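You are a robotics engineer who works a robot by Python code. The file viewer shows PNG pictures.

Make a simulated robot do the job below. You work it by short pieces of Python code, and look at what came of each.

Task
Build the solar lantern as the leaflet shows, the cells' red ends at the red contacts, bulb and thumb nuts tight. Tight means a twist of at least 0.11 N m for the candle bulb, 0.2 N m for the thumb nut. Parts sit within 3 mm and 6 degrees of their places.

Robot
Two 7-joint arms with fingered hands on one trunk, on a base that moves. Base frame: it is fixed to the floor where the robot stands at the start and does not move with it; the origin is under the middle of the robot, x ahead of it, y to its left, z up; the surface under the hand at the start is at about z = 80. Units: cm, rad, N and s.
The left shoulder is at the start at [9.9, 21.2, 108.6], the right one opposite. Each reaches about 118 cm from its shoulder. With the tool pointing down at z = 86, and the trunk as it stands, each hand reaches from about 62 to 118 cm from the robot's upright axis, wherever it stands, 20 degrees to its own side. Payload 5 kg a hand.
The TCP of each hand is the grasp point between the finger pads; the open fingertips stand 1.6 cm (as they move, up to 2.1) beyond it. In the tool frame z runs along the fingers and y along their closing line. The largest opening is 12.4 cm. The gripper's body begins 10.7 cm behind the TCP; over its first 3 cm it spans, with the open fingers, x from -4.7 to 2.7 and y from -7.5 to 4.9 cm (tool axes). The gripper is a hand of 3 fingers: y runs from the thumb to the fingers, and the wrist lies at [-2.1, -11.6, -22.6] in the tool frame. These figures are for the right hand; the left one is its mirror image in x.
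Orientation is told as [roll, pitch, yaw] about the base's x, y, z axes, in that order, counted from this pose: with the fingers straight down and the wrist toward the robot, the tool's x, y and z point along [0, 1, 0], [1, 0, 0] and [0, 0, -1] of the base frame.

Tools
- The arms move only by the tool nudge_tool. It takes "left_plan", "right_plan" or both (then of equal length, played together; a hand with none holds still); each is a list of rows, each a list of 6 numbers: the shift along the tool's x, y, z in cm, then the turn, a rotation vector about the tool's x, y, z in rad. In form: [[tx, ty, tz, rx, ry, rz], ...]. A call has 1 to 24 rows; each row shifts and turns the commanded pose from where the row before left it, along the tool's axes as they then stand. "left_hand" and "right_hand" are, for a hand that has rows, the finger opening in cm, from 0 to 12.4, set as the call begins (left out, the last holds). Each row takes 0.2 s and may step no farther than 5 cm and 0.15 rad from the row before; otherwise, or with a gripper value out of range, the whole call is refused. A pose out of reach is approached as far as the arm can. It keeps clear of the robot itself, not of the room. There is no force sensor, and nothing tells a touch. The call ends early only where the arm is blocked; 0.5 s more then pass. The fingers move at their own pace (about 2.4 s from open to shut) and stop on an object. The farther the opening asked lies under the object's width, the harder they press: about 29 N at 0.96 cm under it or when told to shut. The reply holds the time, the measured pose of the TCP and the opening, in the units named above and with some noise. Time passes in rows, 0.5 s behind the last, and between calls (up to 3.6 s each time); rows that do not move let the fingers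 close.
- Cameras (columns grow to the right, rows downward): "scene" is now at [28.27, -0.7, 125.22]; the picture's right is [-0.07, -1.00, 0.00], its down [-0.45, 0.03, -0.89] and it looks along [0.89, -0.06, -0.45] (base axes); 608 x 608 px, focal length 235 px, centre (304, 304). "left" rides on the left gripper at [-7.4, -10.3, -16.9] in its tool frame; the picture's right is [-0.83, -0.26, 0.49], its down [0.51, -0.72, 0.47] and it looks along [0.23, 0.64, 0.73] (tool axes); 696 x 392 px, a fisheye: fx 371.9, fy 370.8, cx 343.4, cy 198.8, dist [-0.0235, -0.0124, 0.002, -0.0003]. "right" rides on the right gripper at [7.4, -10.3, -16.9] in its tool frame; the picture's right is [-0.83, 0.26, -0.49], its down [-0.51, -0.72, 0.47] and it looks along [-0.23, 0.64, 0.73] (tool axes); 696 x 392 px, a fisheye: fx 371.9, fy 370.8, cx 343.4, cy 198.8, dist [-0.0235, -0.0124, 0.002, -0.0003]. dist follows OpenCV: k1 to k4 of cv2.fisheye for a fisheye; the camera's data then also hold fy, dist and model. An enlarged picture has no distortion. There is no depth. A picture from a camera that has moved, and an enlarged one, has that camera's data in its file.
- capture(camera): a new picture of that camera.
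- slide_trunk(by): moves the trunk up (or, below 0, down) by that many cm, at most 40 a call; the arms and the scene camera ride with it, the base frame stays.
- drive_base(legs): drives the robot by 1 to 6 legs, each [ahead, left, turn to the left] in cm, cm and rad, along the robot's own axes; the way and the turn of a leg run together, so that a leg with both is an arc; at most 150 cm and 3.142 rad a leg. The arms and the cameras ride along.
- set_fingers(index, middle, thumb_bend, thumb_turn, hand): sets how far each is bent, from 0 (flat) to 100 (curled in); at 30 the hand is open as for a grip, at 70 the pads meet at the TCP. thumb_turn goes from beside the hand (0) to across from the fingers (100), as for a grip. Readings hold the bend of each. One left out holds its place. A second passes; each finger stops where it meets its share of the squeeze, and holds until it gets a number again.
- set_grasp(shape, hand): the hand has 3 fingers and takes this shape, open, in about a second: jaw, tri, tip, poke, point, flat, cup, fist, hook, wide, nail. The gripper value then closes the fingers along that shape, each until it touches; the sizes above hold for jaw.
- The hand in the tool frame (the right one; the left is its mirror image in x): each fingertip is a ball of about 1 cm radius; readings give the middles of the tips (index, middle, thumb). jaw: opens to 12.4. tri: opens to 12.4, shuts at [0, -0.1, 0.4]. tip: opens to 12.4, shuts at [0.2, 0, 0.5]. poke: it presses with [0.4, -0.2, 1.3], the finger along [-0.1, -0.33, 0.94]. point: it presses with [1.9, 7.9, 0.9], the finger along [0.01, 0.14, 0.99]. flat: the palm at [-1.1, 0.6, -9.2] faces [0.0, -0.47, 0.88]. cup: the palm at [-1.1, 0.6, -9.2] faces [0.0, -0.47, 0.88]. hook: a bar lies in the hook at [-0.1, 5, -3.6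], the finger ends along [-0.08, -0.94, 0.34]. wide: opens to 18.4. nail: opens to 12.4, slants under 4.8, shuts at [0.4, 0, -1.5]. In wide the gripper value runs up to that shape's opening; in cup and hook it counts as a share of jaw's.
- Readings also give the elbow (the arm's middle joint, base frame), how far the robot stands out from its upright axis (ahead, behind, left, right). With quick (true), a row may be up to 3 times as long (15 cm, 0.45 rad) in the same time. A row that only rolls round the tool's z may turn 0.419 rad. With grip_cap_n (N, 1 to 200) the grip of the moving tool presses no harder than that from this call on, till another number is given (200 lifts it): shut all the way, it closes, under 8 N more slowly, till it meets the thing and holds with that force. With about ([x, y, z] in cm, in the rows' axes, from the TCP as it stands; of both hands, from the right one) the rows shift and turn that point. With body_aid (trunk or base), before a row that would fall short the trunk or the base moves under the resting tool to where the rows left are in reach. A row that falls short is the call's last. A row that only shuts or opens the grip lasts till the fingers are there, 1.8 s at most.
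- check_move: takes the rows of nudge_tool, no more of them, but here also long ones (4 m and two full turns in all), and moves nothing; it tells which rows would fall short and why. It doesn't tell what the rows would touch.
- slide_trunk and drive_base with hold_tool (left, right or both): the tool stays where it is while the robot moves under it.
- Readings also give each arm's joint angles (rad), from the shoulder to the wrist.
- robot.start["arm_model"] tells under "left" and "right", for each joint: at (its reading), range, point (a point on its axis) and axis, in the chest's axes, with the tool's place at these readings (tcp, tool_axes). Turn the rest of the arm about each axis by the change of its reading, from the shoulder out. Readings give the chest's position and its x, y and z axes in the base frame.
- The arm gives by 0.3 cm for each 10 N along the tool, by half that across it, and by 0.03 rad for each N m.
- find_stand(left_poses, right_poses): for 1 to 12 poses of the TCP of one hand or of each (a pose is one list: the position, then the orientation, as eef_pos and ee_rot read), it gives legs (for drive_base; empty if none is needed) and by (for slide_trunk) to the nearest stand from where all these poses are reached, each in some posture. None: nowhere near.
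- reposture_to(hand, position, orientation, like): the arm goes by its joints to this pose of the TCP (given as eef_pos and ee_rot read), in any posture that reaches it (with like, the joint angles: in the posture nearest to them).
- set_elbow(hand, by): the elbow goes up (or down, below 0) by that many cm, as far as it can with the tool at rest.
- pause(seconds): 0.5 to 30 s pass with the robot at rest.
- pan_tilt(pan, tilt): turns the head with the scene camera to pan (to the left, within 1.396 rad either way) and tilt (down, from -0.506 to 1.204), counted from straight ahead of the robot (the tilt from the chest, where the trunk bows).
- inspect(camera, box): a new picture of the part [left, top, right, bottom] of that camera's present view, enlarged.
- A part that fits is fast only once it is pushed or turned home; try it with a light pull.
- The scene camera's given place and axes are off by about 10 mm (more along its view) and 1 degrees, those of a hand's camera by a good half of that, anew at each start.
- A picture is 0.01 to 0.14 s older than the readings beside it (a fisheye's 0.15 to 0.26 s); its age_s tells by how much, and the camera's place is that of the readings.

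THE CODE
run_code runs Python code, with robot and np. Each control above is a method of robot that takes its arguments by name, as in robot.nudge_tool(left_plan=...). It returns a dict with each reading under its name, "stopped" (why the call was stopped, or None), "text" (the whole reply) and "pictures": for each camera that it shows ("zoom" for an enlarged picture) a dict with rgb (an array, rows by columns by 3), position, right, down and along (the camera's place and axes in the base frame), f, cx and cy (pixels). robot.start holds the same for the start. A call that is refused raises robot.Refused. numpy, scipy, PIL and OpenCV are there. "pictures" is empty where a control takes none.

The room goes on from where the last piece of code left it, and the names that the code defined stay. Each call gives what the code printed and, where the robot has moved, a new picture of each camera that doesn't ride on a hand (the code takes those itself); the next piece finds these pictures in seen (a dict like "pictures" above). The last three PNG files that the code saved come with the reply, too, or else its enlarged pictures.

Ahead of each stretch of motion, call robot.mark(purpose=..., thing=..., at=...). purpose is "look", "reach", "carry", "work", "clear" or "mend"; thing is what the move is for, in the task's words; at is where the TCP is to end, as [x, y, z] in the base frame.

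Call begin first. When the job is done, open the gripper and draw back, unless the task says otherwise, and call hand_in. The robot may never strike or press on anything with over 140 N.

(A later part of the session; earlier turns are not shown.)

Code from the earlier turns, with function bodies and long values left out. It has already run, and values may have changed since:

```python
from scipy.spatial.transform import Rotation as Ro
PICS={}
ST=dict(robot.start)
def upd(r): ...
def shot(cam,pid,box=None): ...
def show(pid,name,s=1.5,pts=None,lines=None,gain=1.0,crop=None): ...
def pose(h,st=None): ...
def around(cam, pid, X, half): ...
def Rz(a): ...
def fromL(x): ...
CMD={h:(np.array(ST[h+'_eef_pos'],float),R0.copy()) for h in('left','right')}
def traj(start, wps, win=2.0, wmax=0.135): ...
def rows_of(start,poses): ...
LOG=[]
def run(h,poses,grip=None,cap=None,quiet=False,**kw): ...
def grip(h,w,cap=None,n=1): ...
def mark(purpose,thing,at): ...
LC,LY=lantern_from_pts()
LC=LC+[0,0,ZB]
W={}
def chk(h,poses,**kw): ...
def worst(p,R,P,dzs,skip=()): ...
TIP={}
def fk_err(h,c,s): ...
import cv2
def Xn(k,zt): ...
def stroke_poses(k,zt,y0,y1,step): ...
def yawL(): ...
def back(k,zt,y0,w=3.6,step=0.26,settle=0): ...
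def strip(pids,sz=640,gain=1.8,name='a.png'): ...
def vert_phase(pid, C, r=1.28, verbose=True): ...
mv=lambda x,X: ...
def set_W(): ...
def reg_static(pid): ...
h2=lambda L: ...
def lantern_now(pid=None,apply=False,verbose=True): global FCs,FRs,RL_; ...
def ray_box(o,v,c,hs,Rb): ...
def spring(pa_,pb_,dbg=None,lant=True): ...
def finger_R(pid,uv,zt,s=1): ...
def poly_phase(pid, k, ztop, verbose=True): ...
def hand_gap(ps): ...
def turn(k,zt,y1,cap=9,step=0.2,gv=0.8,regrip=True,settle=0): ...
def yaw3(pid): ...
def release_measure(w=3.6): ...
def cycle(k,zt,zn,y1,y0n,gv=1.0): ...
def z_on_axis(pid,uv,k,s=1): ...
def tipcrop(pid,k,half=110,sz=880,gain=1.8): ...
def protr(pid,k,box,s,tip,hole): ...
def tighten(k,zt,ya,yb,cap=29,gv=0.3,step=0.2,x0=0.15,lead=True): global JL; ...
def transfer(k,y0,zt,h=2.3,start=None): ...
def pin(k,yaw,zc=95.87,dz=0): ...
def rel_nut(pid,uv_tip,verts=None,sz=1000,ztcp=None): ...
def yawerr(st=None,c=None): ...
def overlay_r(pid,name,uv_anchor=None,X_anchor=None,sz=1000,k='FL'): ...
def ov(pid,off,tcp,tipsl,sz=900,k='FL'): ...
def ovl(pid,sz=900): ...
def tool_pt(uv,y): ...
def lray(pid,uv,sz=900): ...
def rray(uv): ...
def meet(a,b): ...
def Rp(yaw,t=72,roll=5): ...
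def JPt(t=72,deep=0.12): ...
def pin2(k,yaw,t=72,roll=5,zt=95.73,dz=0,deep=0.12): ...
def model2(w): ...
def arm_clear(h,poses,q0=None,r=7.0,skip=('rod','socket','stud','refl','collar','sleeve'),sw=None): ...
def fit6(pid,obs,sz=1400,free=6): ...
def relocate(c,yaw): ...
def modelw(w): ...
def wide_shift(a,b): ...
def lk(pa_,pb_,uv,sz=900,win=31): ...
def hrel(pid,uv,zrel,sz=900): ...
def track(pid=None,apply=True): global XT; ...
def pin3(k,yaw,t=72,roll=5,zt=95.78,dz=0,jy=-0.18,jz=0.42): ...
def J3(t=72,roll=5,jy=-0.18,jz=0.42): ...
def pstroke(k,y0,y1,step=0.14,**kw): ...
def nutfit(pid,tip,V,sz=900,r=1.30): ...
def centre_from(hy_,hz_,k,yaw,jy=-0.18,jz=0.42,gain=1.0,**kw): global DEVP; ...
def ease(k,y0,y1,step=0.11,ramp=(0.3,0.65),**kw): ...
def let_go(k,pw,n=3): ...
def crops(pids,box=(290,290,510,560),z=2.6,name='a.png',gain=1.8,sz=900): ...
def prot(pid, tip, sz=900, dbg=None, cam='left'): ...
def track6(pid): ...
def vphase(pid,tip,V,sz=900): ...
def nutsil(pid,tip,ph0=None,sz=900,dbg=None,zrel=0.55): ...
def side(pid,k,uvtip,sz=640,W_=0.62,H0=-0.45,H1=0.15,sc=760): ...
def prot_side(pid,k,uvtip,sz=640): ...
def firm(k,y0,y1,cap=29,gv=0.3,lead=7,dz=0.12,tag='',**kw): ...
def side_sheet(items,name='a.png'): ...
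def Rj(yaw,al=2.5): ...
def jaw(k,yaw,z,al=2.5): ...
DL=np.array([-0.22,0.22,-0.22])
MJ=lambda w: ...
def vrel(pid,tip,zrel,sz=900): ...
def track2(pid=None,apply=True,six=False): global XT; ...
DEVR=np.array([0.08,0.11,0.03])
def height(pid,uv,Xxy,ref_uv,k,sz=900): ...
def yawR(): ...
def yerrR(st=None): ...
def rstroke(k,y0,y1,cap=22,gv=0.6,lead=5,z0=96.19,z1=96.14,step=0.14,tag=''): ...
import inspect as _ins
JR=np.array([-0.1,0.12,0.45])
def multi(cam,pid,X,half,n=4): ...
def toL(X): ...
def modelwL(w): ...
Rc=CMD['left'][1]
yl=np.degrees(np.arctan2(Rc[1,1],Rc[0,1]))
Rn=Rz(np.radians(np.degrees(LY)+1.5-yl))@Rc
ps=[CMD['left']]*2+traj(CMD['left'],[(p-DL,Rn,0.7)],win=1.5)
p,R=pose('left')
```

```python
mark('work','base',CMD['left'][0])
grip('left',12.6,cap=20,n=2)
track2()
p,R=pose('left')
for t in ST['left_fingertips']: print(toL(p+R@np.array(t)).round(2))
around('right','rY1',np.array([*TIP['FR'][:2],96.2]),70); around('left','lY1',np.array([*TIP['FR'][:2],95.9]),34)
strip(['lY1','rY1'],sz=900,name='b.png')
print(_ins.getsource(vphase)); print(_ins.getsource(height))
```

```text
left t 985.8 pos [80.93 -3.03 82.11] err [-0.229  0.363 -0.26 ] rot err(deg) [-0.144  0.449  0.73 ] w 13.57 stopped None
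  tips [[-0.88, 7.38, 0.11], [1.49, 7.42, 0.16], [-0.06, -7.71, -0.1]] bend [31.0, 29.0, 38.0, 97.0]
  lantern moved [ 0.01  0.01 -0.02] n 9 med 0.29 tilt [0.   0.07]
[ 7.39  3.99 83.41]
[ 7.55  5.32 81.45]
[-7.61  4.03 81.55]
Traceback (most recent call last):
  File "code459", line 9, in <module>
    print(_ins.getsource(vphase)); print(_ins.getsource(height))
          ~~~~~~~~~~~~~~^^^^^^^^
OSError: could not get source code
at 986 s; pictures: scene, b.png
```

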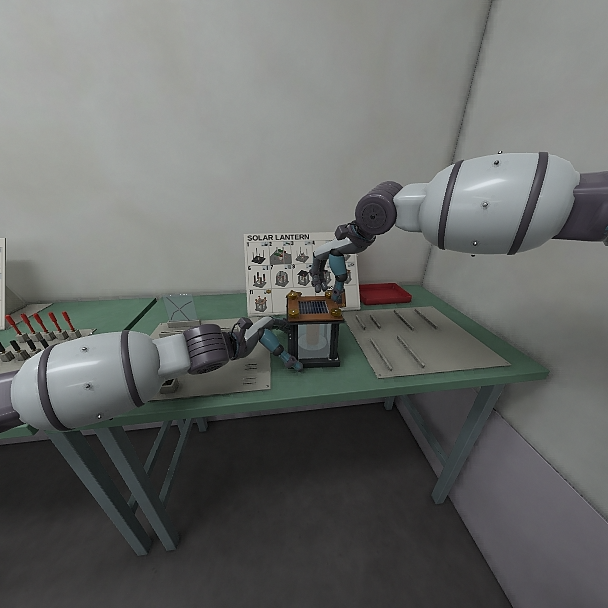

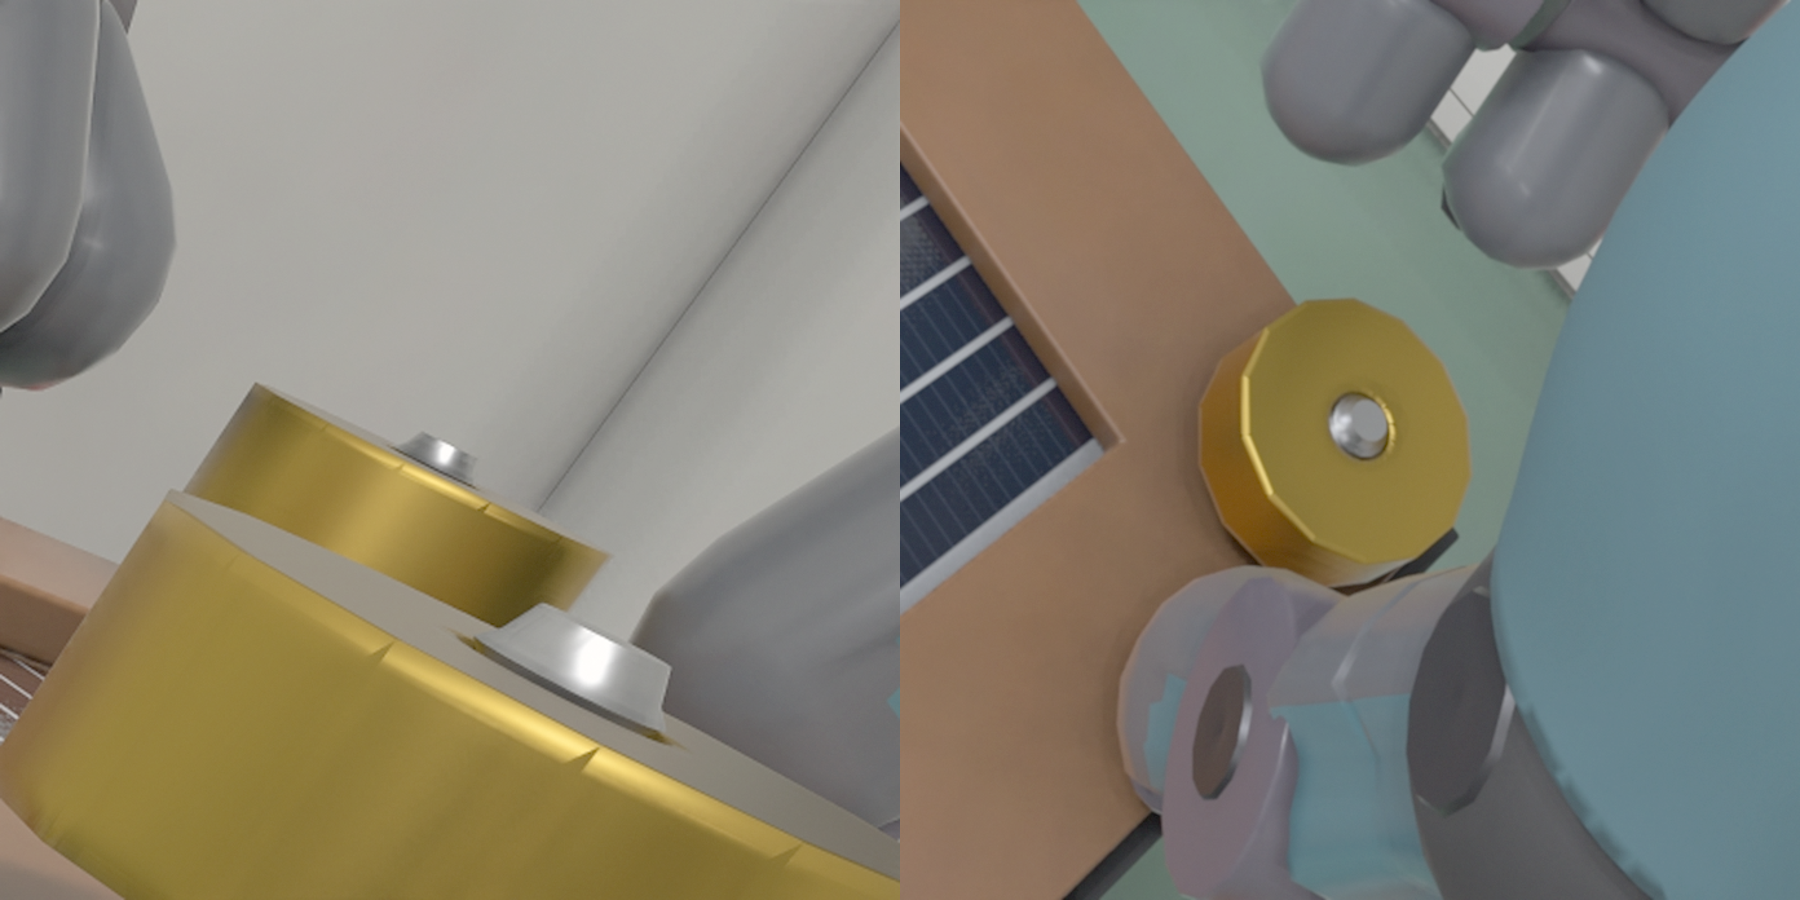

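```python
for i in range(3):
    r=robot.capture(camera='left'); print({k:r.get(k) for k in ['left_eef_pos','left_width','right_eef_pos']})
print(fk_err('left',CMD['left'],ST), fk_err('right',CMD['right'],ST))
X,R=vrel('rY1',(470,420),-0.08); print(X, R.T@X, 'want', JR)
print('TIP-TCP', TIP['FR']-pose('right')[0], TIP['FR']-CMD['right'][0]-DEVR)
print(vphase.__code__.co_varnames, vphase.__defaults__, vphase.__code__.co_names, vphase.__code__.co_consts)
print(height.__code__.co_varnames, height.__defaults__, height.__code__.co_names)
```

```text
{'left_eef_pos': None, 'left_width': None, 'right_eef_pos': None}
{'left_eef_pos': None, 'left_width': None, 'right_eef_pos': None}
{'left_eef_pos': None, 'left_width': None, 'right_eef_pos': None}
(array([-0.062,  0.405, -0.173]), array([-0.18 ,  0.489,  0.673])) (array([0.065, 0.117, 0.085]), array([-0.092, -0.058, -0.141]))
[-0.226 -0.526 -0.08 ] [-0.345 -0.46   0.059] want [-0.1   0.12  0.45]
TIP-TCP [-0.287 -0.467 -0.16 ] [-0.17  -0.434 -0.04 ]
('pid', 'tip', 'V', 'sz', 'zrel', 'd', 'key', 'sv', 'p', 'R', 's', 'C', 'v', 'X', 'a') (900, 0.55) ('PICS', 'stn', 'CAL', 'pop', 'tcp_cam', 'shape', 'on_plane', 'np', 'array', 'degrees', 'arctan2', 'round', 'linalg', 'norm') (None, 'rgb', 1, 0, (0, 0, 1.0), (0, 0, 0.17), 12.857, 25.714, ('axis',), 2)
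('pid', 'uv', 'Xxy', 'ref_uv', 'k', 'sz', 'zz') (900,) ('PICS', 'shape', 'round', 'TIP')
at 986 s; pictures: none, as the robot has not moved
```

```python
def look(k,tag,half=None):
    around('left','l'+tag,np.array([*TIP[k][:2],95.9]),half or (34 if k!='NL' else 55)); around('right','r'+tag,np.array([*TIP[k][:2],96.2]),70)
def stR(): 
    e=fk_err('right',CMD['right'],ST); R=CMD['right'][1]
    print('  t',ST['time_s'],'yaw',round(yawR(),1),'w',ST['right_width'],'tips',ST['right_fingertips'],'err tool',(R.T@(e[0]-DEVR)).round(2),'rot',e[1].round(2),'yerr',yerrR().round(2))
g=jaw('FR',62,96.19)
pr=traj(CMD['right'],[(g[0],g[1],0.5,0.15)],win=1.0)
pl=traj(CMD['left'],[(CMD['left'][0]+np.array([0,0.3,-0.05]),None,0.1)],win=1.0)
chk('right',pr)
mark('reach','thumb nut',g[0])
r=robot.nudge_tool(left_plan=rows_of(CMD['left'],(pl+[pl[-1]]*9)[:len(pr)]),right_plan=rows_of(CMD['right'],pr),right_hand=3.8); upd(r); CMD['left']=(pl+[pl[-1]]*9)[:len(pr)][-1]; CMD['right']=pr[-1]
stR(); print(fk_err('left',CMD['left'],ST),ST['left_width'],ST['left_fingertips'])
track2(); look('FR','Y2'); strip(['lY2','rY2'],sz=900,name='b.png')
```

```text
every row is in reach
right fingertips at the last pose, as now bent (base frame): [[86.5, -9.3, 95.8], [88.7, -10.4, 95.9], [84.2, -15.4, 95.7]]
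  t 987.3 yaw 62.0 w 3.55 tips [[0.82, 2.77, 0.5], [-1.6, 2.85, 0.48], [-0.03, -2.87, 0.34]] err tool [0.03 0.01 0.07] rot [ 0.18 -0.2  -0.08] yerr [-0.08 -0.13]
(array([-0.1  ,  0.277, -0.171]), array([-0.479,  0.44 ,  1.053])) 13.29 [[-0.67, 7.14, 0.2], [1.49, 7.46, 0.28], [-0.05, -7.61, 0.06]]
  lantern moved [ 0.06 -0.   -0.19] n 9 med 0.25 tilt [-0.03  0.01]
at 987 s; pictures: scene, b.png
```

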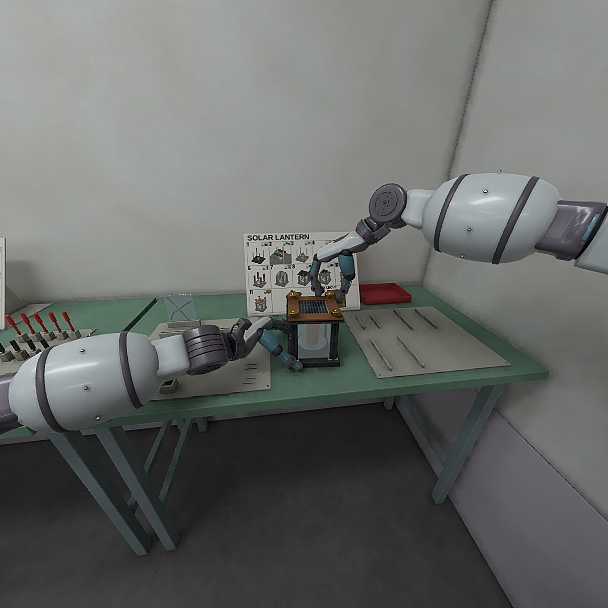

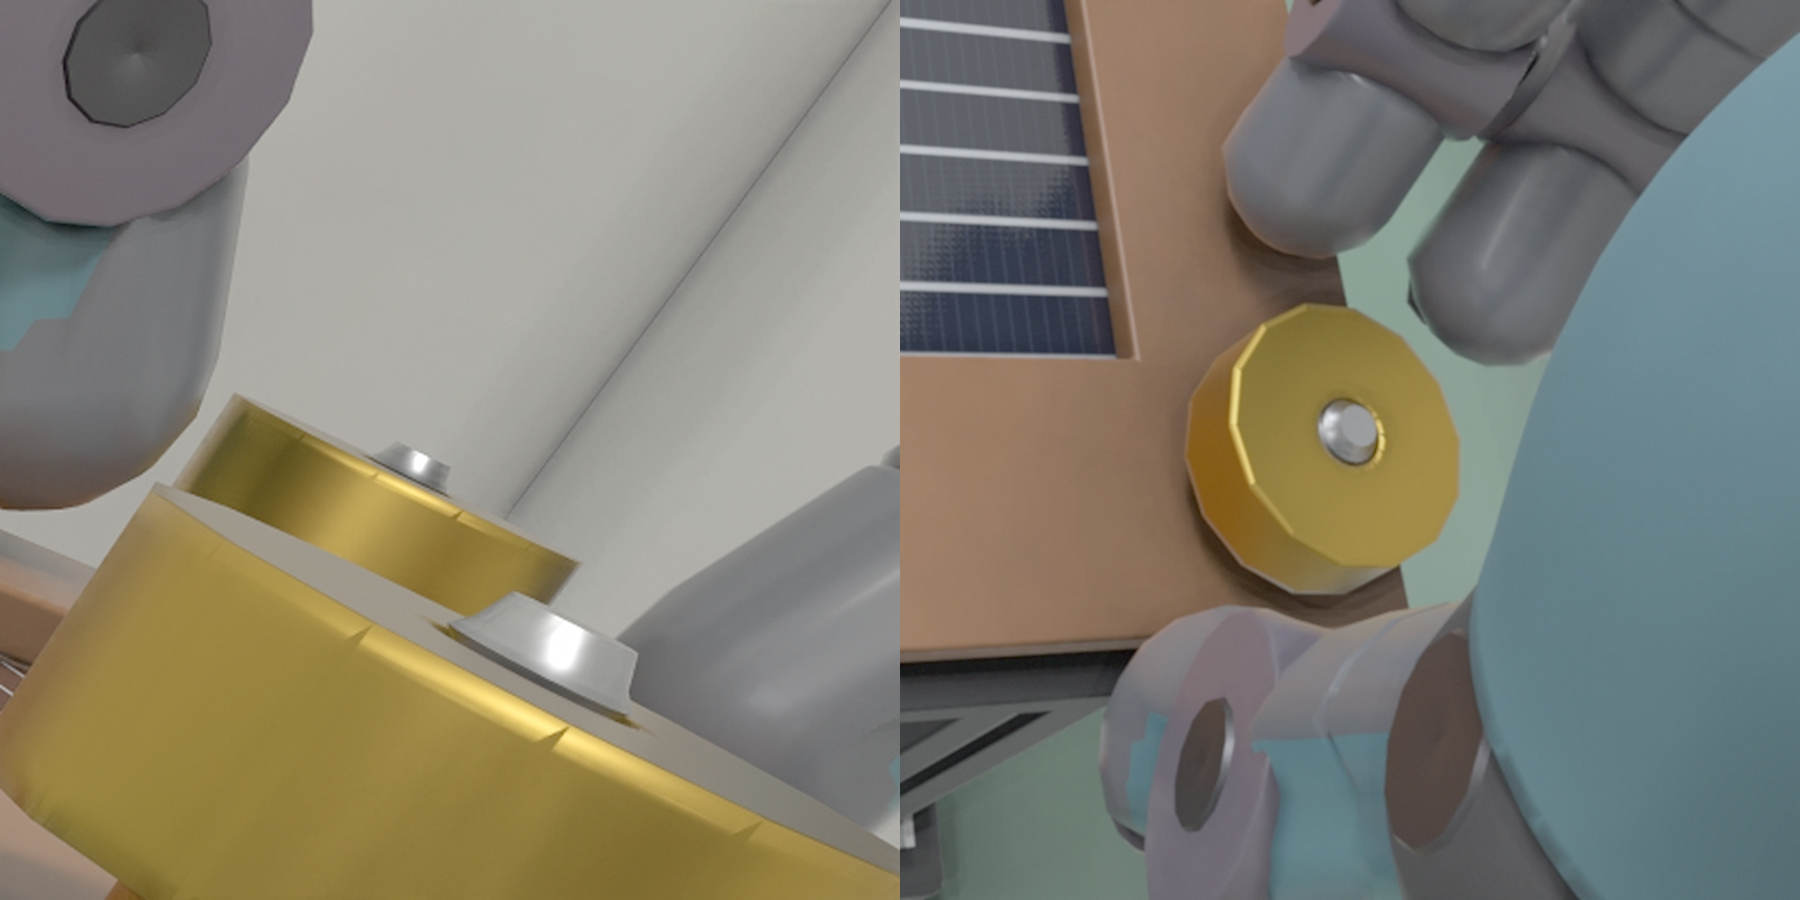

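```python
X,R=vrel('rY2',(457,425),0.03); print('nut in tool',(R.T@X).round(2))
UV={'lY1':np.array([446,443])*640/900,'lY2':np.array([420,453])*640/900}
def findtip(pid,ref):
    A=cv2.resize(PICS[ref]['rgb'],(640,640)); B=cv2.resize(PICS[pid]['rgb'],(640,640)); u,v=np.round(UV[ref]).astype(int)
    T=A[v-12:v+22,u-38:u+26]; m=cv2.matchTemplate(B,T,cv2.TM_CCOEFF_NORMED); j=np.unravel_index(m.argmax(),m.shape)
    UV[pid]=UV[ref]+np.array([j[1]-(u-38),j[0]-(v-12)]); return UV[pid],round(float(m.max()),2)
def turnR(k,y1,gv=None,cap=None,lead=0,z=96.14,step=0.14,off=(0,0,0)):
    y0=yawR(); n=max(1,int(np.ceil(abs(np.radians(y0-y1))/step+0.5))); w=np.ones(n); w[0]=0.6; w[-1]=0.7
    def j(y,z): p,R=jaw(k,y,z); return (p+R@np.array(off,float),R)
    ps=[CMD['right']]*lead+[j(y,z) for y in y0+(y1-y0)*np.cumsum(w)/w.sum()]
    mark('work','thumb nut',ps[-1][0]); return run('right',ps,gv,cap,quiet=True)
turnR('FR',44,gv=0.6,cap=20,lead=5); stR()
track2(apply=False); look('FR','Y3'); print(findtip('lY3','lY2')); strip(['lY3','rY3'],sz=900,name='b.png')
side_sheet([(p,'FR',UV[p],640) for p in ['lY2','lY3']],name='c.png')
```

```text
nut in tool [-0.25  0.17 -0.02]
  t 990.2 yaw 44.0 w 1.23 tips [[1.02, 1.24, 0.44], [-1.63, 1.22, 0.35], [-0.01, -1.44, 0.19]] err tool [ 0.11 -0.08 -0.09] rot [0.07 0.05 0.09] yerr [0.09 0.  ]
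  lantern moved [ 0.08 -0.05  0.36] n 9 med 0.13 tilt [-0.05 -0.05]
(array([326.667, 302.133]), 0.73)
at 990 s; pictures: scene, b.png, c.png
```

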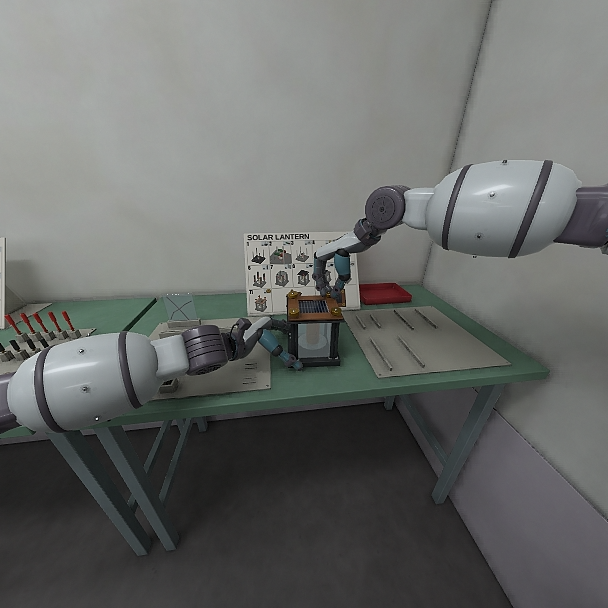

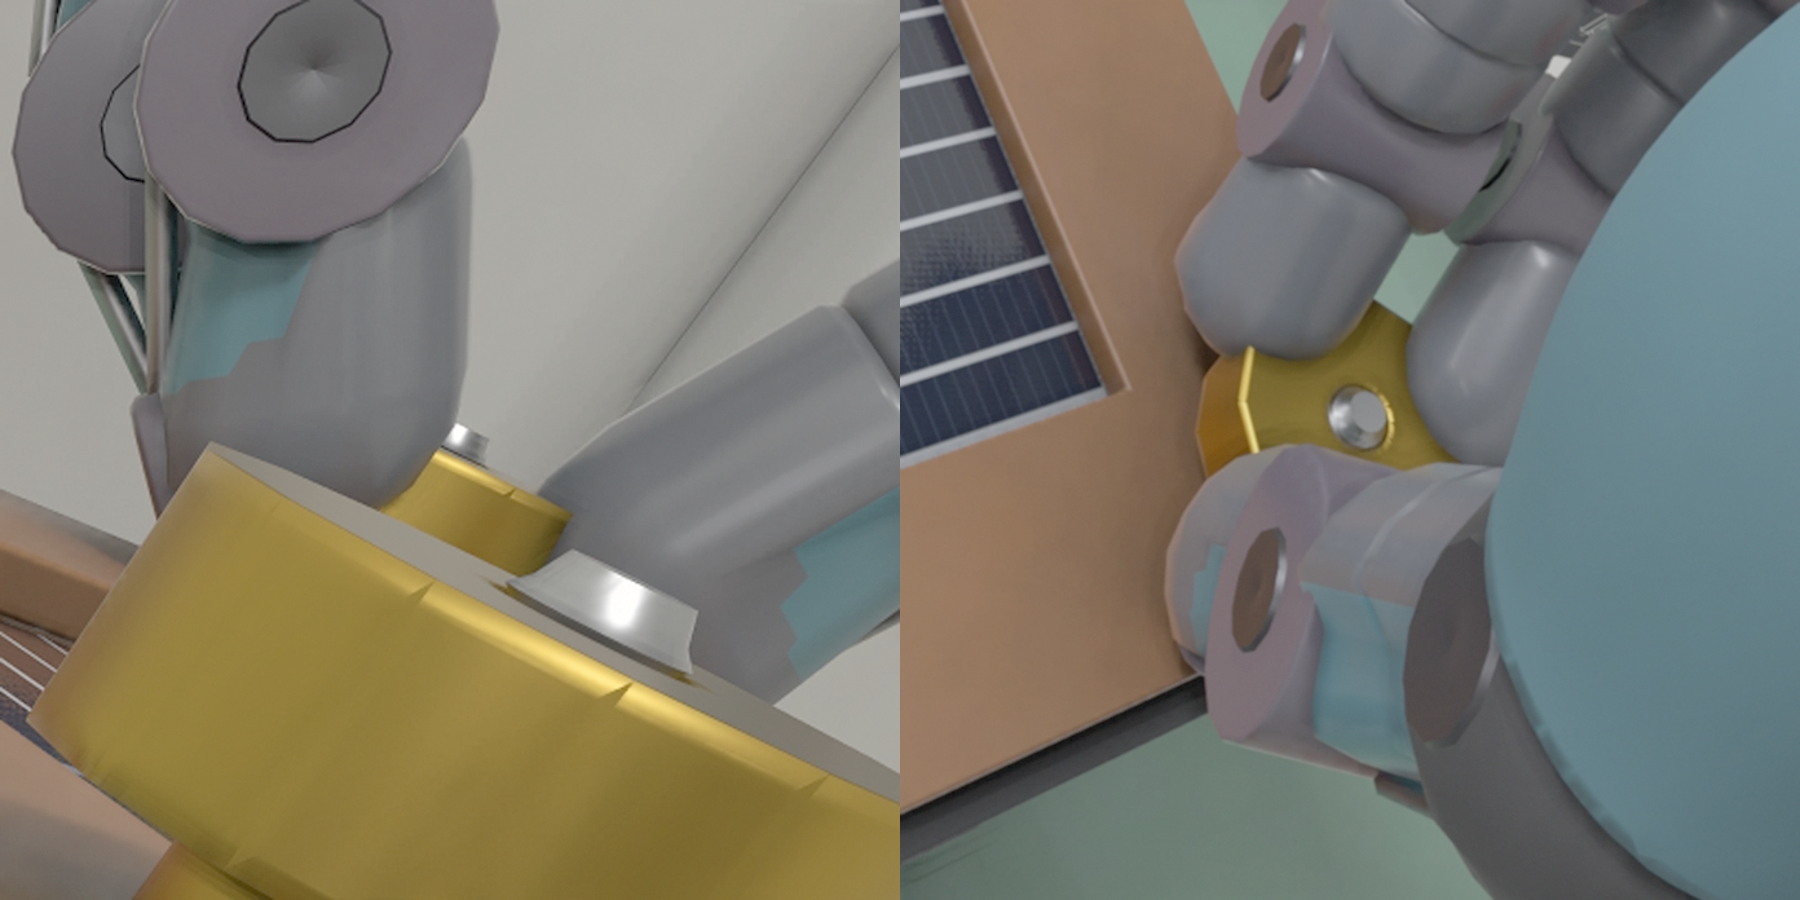

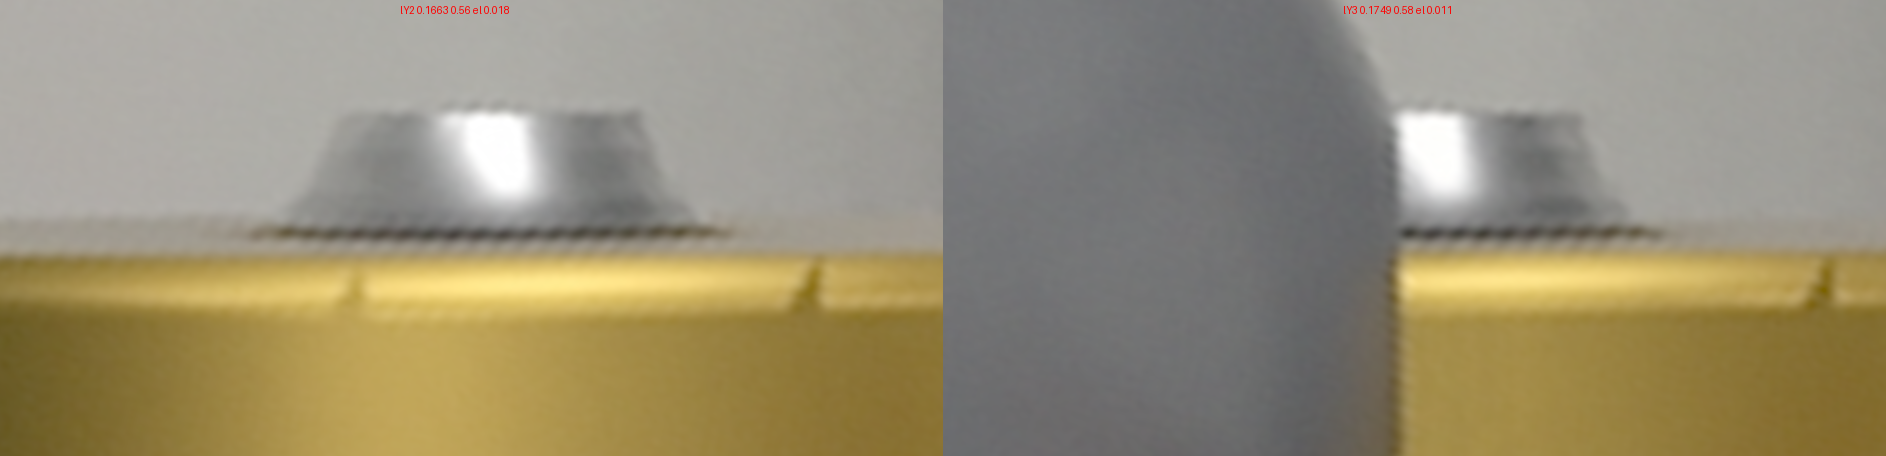

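```python
for i in range(3):
    upd(robot.pause(seconds=0.5)); stR(); print(ST['right_joint angles'],ST['right_ee_rot'],ST['right_bend'])
look('FR','Y4'); print(findtip('lY4','lY3')); side_sheet([(p,'FR',UV[p],640) for p in ['lY3','lY4']],name='c.png')
```

```text
  t 990.7 yaw 44.0 w 1.18 tips [[1.02, 1.24, 0.44], [-1.63, 1.22, 0.35], [-0.01, -1.44, 0.19]] err tool [ 0.02 -0.12 -0.08] rot [ 0.01 -0.03  0.03] yerr [0.03 0.06]
[-0.559, 2.367, 1.311, 1.614, 1.794, -0.867, 0.047] [0.0, -0.045, 0.769] [70.0, 69.0, 65.0, 100.0]
  t 991.2 yaw 44.0 w 1.24 tips [[1.02, 1.24, 0.44], [-1.47, 1.31, 0.32], [-0.01, -1.44, 0.19]] err tool [ 0.01 -0.11 -0.08] rot [ 0.01 -0.03  0.03] yerr [0.03 0.06]
[-0.559, 2.367, 1.311, 1.614, 1.794, -0.867, 0.047] [0.0, -0.045, 0.769] [70.0, 69.0, 65.0, 100.0]
  t 991.7 yaw 44.0 w 1.21 tips [[1.02, 1.24, 0.44], [-1.66, 1.24, 0.39], [-0.01, -1.44, 0.19]] err tool [ 0.02 -0.12 -0.08] rot [ 0.01 -0.03  0.03] yerr [0.03 0.01]
[-0.559, 2.367, 1.311, 1.614, 1.794, -0.867, 0.047] [0.001, -0.043, 0.768] [70.0, 69.0, 66.0, 100.0]
(array([314.667, 306.133]), 0.99)
at 992 s; pictures: scene, c.png
```

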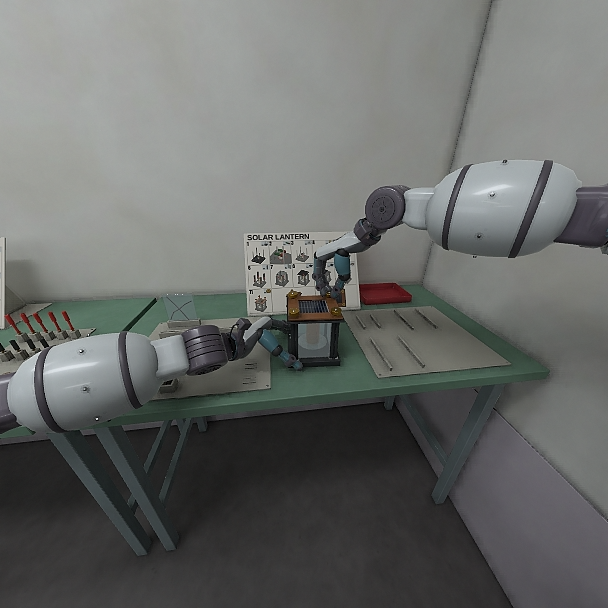

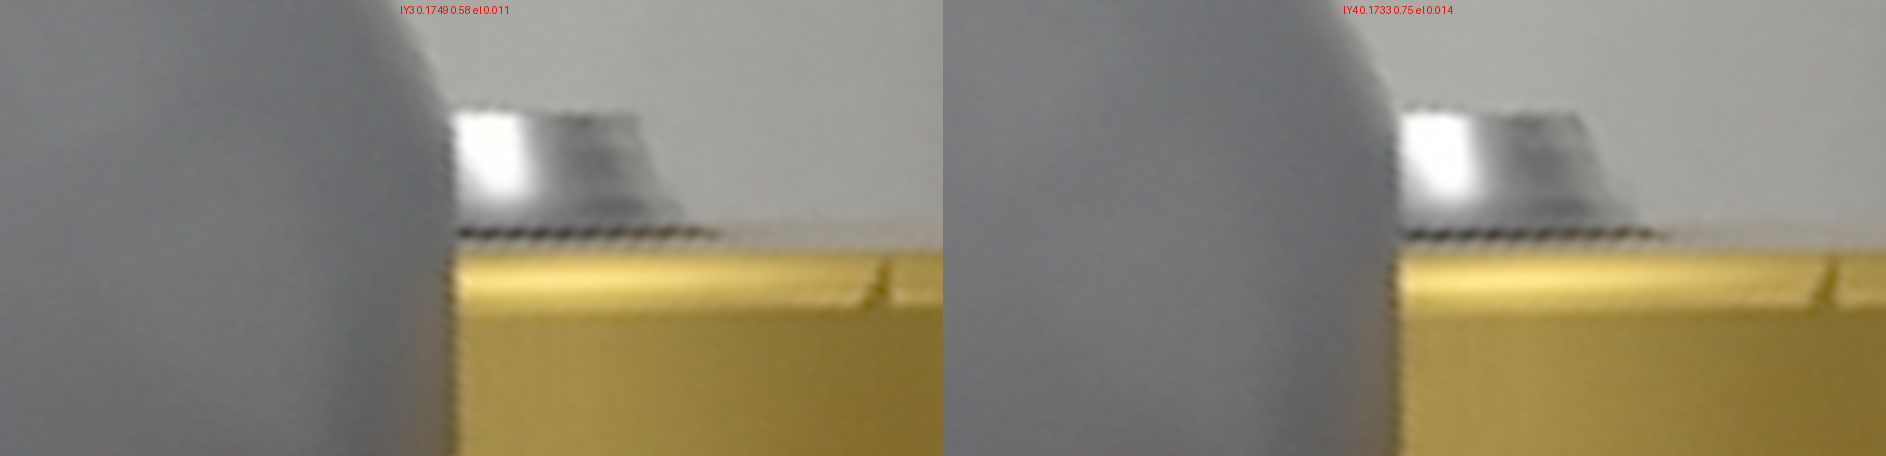

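```python
X,R=vrel('rY3',(468,413),0.03); print('nut in tool',(R.T@X).round(2))
turnR('FR',32,off=(-0.1,0,0)); stR()
track2(apply=False); look('FR','Y5'); print(findtip('lY5','lY4')); strip(['lY5','rY5'],sz=900,name='b.png')
side_sheet([(p,'FR',UV[p],640) for p in ['lY4','lY5']],name='c.png')
```

```text
nut in tool [-0.3   0.19 -0.02]
  t 992.6 yaw 32.0 w 1.18 tips [[0.91, 1.17, 0.37], [-1.5, 1.27, 0.47], [-0.14, -1.54, 0.14]] err tool [ 0.19  0.   -0.13] rot [ 0.05  0.04 -0.01] yerr [-0.01 -0.08]
  lantern moved [ 0.2  -0.14  0.34] n 9 med 0.24 tilt [0.03 0.05]
(array([298.667, 310.133]), 0.77)
at 993 s; pictures: scene, b.png, c.png
```

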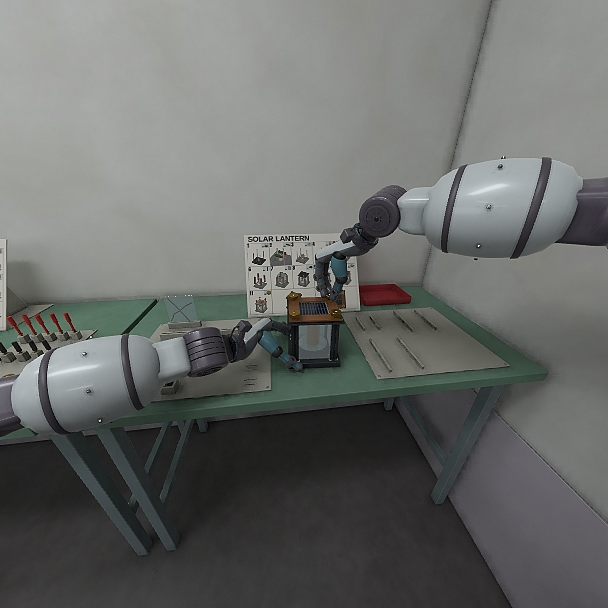

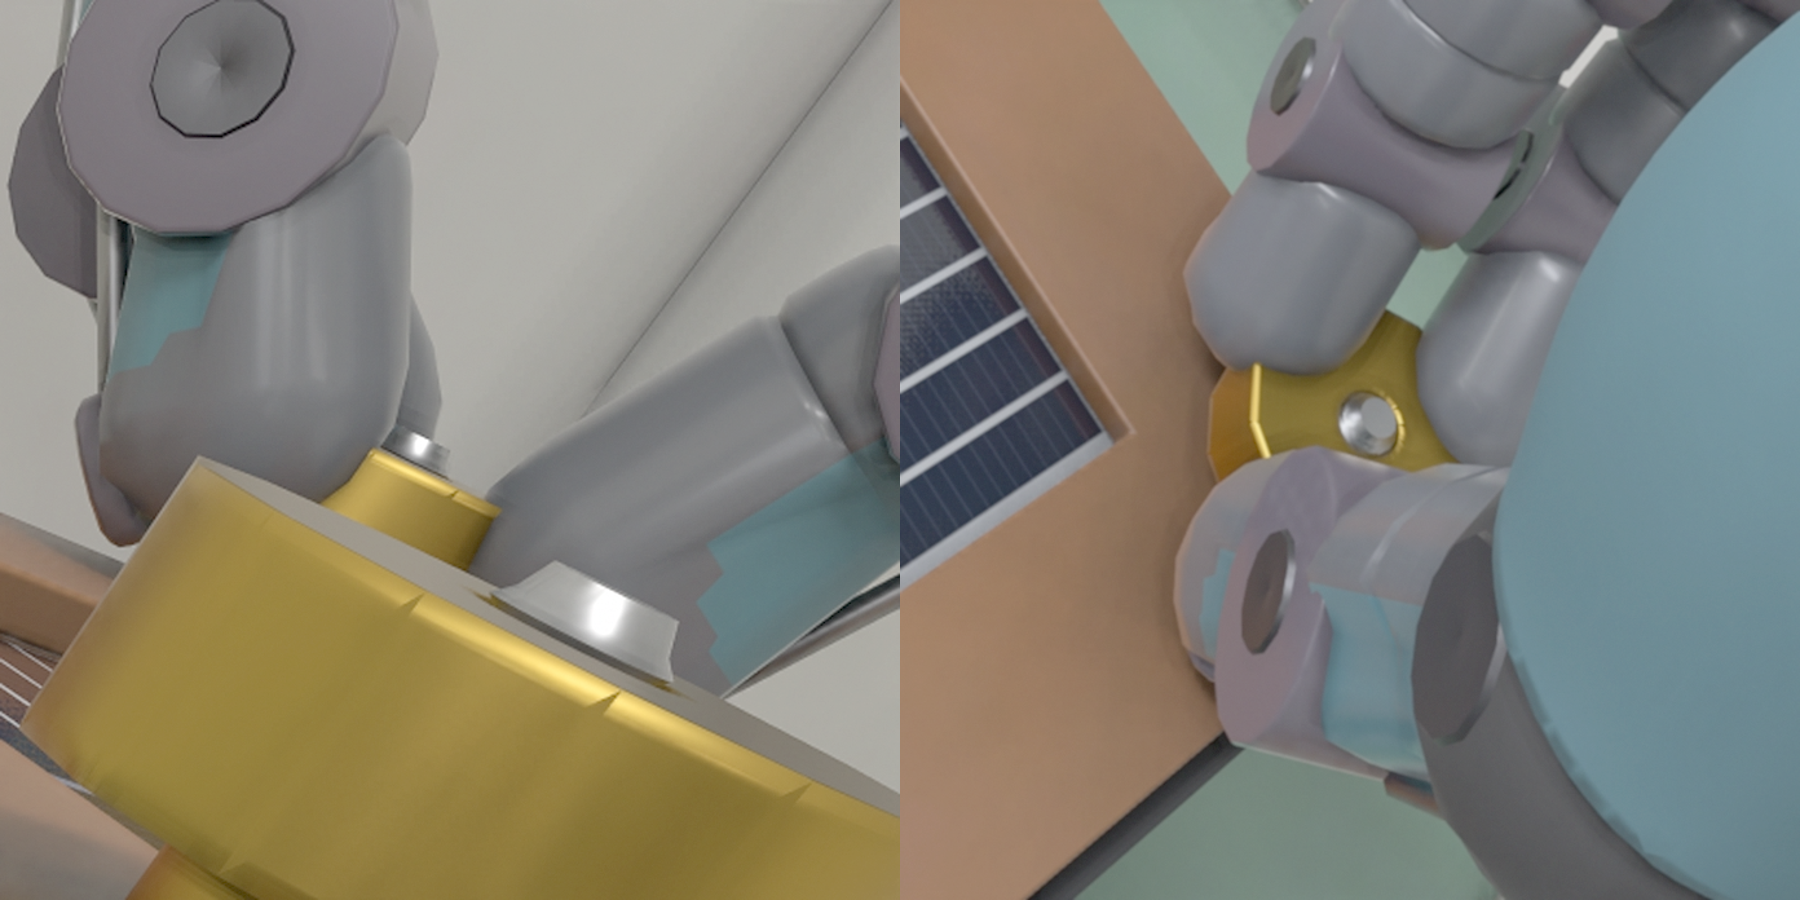

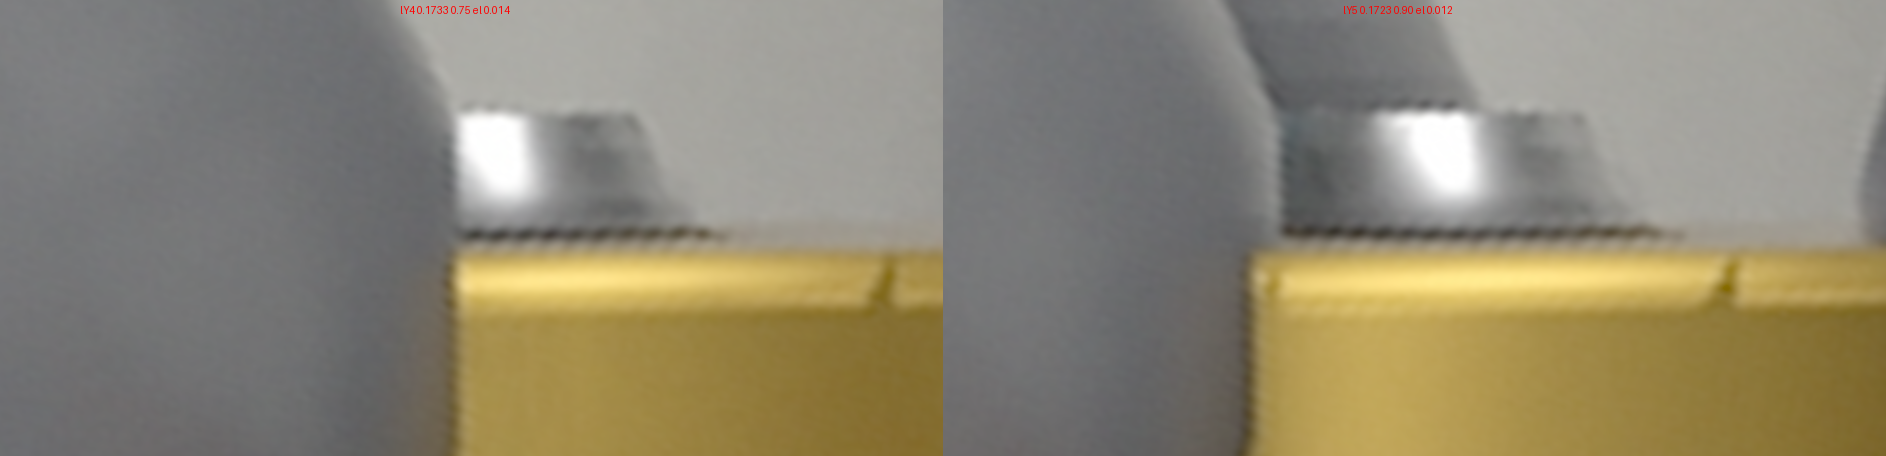

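```python
X,R=vrel('rY5',(478,418),0.03); print('nut in tool',(R.T@X).round(2))
track2()
JR=np.array([0.0,0.12,0.45])
def windR(k,yaw,z=96.19,w=3.7,lead=2,wm=0.15):
    g=jaw(k,yaw,z); p0,R_0=CMD['right']; st=(np.r_[jaw(k,yawR(),z)[0]],R_0)
    ps=traj(CMD['right'],[(st[0],None,0.1)],win=1.0)[:0]+[(p0+(st[0]-p0)*(i+1)/lead,R_0) for i in range(lead)]
    n=int(np.ceil(abs(np.radians(yaw-yawR()))/wm+0.3)); ps+=[jaw(k,y,z) for y in np.linspace(yawR(),yaw,n+1)[1:]]
    mark('reach','thumb nut',g[0]); return run('right',ps,w,quiet=True)
windR('FR',62); stR()
track2(); look('FR','Y6'); print(findtip('lY6','lY2')); strip(['lY6','rY6'],sz=900,name='b.png')
side_sheet([(p,'FR',UV[p],640) for p in ['lY2','lY6']],name='c.png')
```

```text
nut in tool [-0.33  0.23 -0.02]
  lantern moved [ 0.2  -0.14  0.34] n 9 med 0.24 tilt [0.02 0.05]
  t 995.0 yaw 62.0 w 3.57 tips [[0.86, 2.79, 0.46], [-1.49, 2.77, 0.57], [0.02, -2.89, 0.36]] err tool [-0.08 -0.08  0.1 ] rot [ 0.14  0.26 -0.31] yerr [-0.31 -0.34]
  lantern moved [-0.05 -0.22  0.05] n 10 med 0.21 tilt [ 0.01 -0.06]
(array([297.667, 311.133]), 0.98)
at 995 s; pictures: scene, b.png, c.png
```

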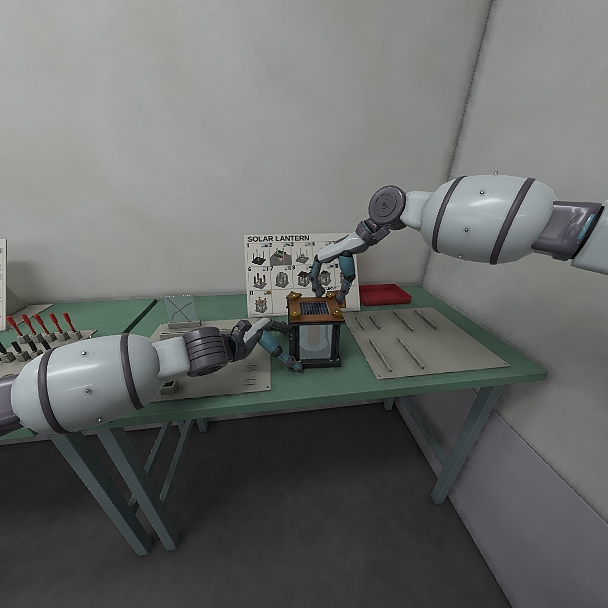

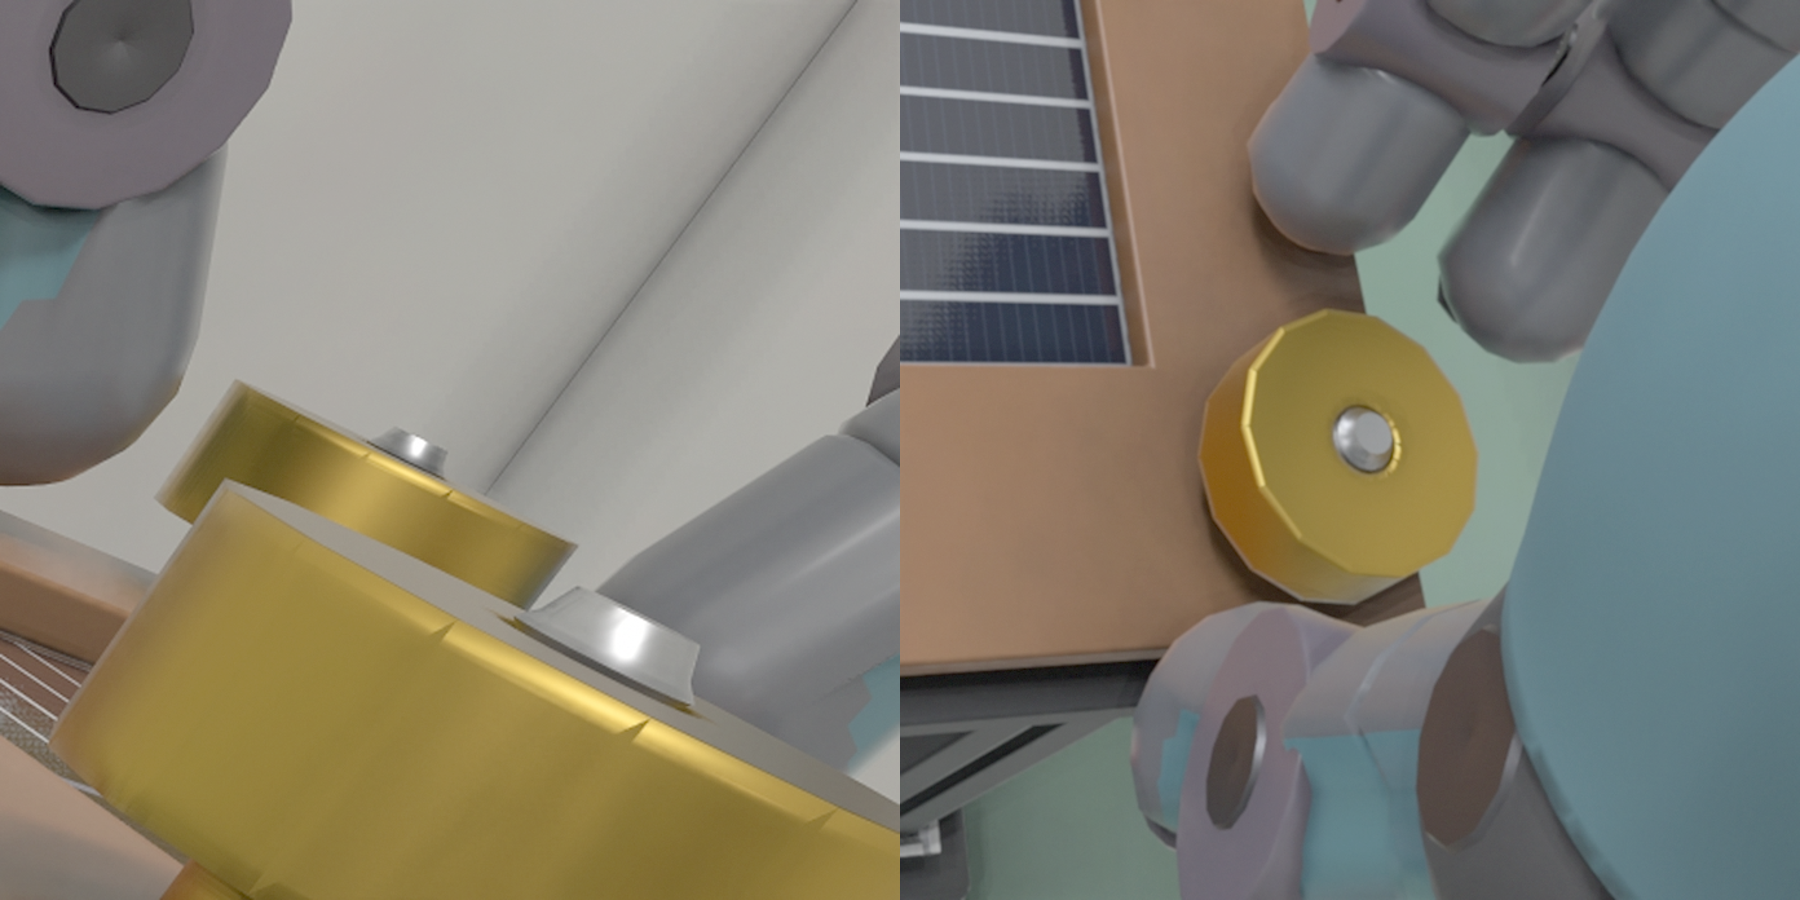

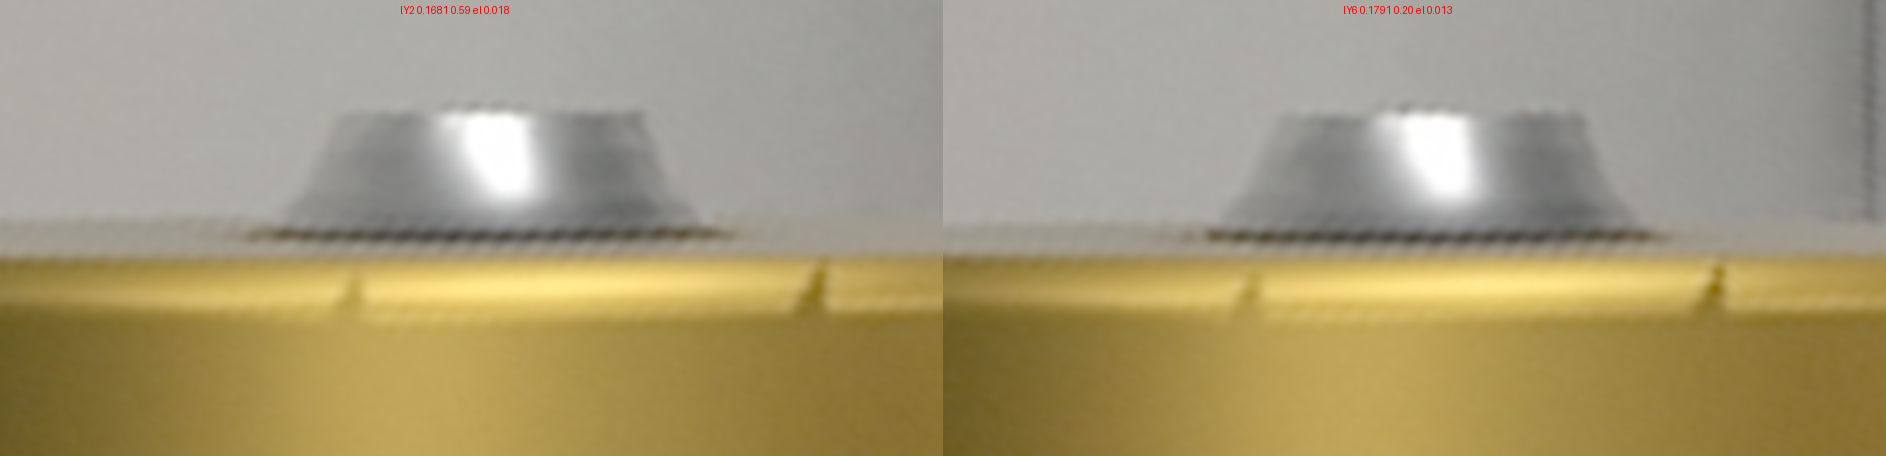

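```python
X,R=vrel('rY6',(472,433),0.0); t=R.T@X; print('nut in tool',t.round(2), 'TIP-based',(R.T@(TIP['FR']-pose('right')[0])).round(2))
def rollR(deg,n,gv=None,cap=None,lead=0,shift=(0,0,0),about=None,tail=0):
    about=JR if about is None else np.array(about,float)
    rows=[]; sh=np.array(shift,float)
    for i in range(lead): rows.append(list(sh)+[0,0,0] if i==0 else [0.]*6)
    w=np.ones(n) if np.isscalar(deg) else None
    degs=[deg/n]*n if np.isscalar(deg) else deg
    rows+=[[0,0,0,0,0,float(np.radians(a))] for a in degs]+[[0.]*6]*tail
    p,Rm=CMD['right']; p=p.copy(); Rm=Rm.copy()
    for r_ in rows:
        c=p+Rm@about+Rm@np.array(r_[:3]); Rm=Rm@Ro.from_rotvec(r_[3:]).as_matrix(); p=c-Rm@about
    a=dict(right_plan=[[float(x) for x in r_] for r_ in rows],about=[float(x) for x in about])
    if gv is not None: a['right_hand']=float(gv)
    if cap is not None: a['grip_cap_n']=float(cap)
    mark('work','thumb nut',p); t0=ST['time_s']; r=upd(robot.nudge_tool(**a)); CMD['right']=(p,Rm); LOG.append(('right',CMD['right'],dict(ST)))
    print('  took',round(ST['time_s']-t0,2),'rows',len(rows),'stopped',r['stopped']); return r
```

```text
nut in tool [-0.12 -0.03 -0.  ] TIP-based [-0.04 -0.1  -0.16]
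at 995 s; pictures: none, as the robot has not moved
```

```python
rollR(23.9,1,gv=0.5,cap=22,lead=5,shift=(-0.12,-0.18,0.04),about=(-0.05,0.1,0.45)); stR()
track2(apply=False); look('FR','Y7'); print(findtip('lY7','lY4')); strip(['lY7','rY7'],sz=900,name='b.png')
side_sheet([(p,'FR',UV[p],640) for p in ['lY6','lY7']],name='c.png')
```

```text
took 2.0 rows 6 stopped None
  t 997.0 yaw 38.1 w 0.62 tips [[0.88, 1.2, 0.44], [-1.52, 0.95, 0.46], [-0.79, -1.61, 0.35]] err tool [-0.22 -0.11 -0.13] rot [ 0.01 -0.29 -0.01] yerr [-0.01  0.07]
  lantern moved [ 0.04 -0.14 -1.41] n 8 med 0.27 tilt [-0.06 -0.07]
(array([291.667, 268.133]), 0.67)
at 997 s; pictures: scene, b.png, c.png
```

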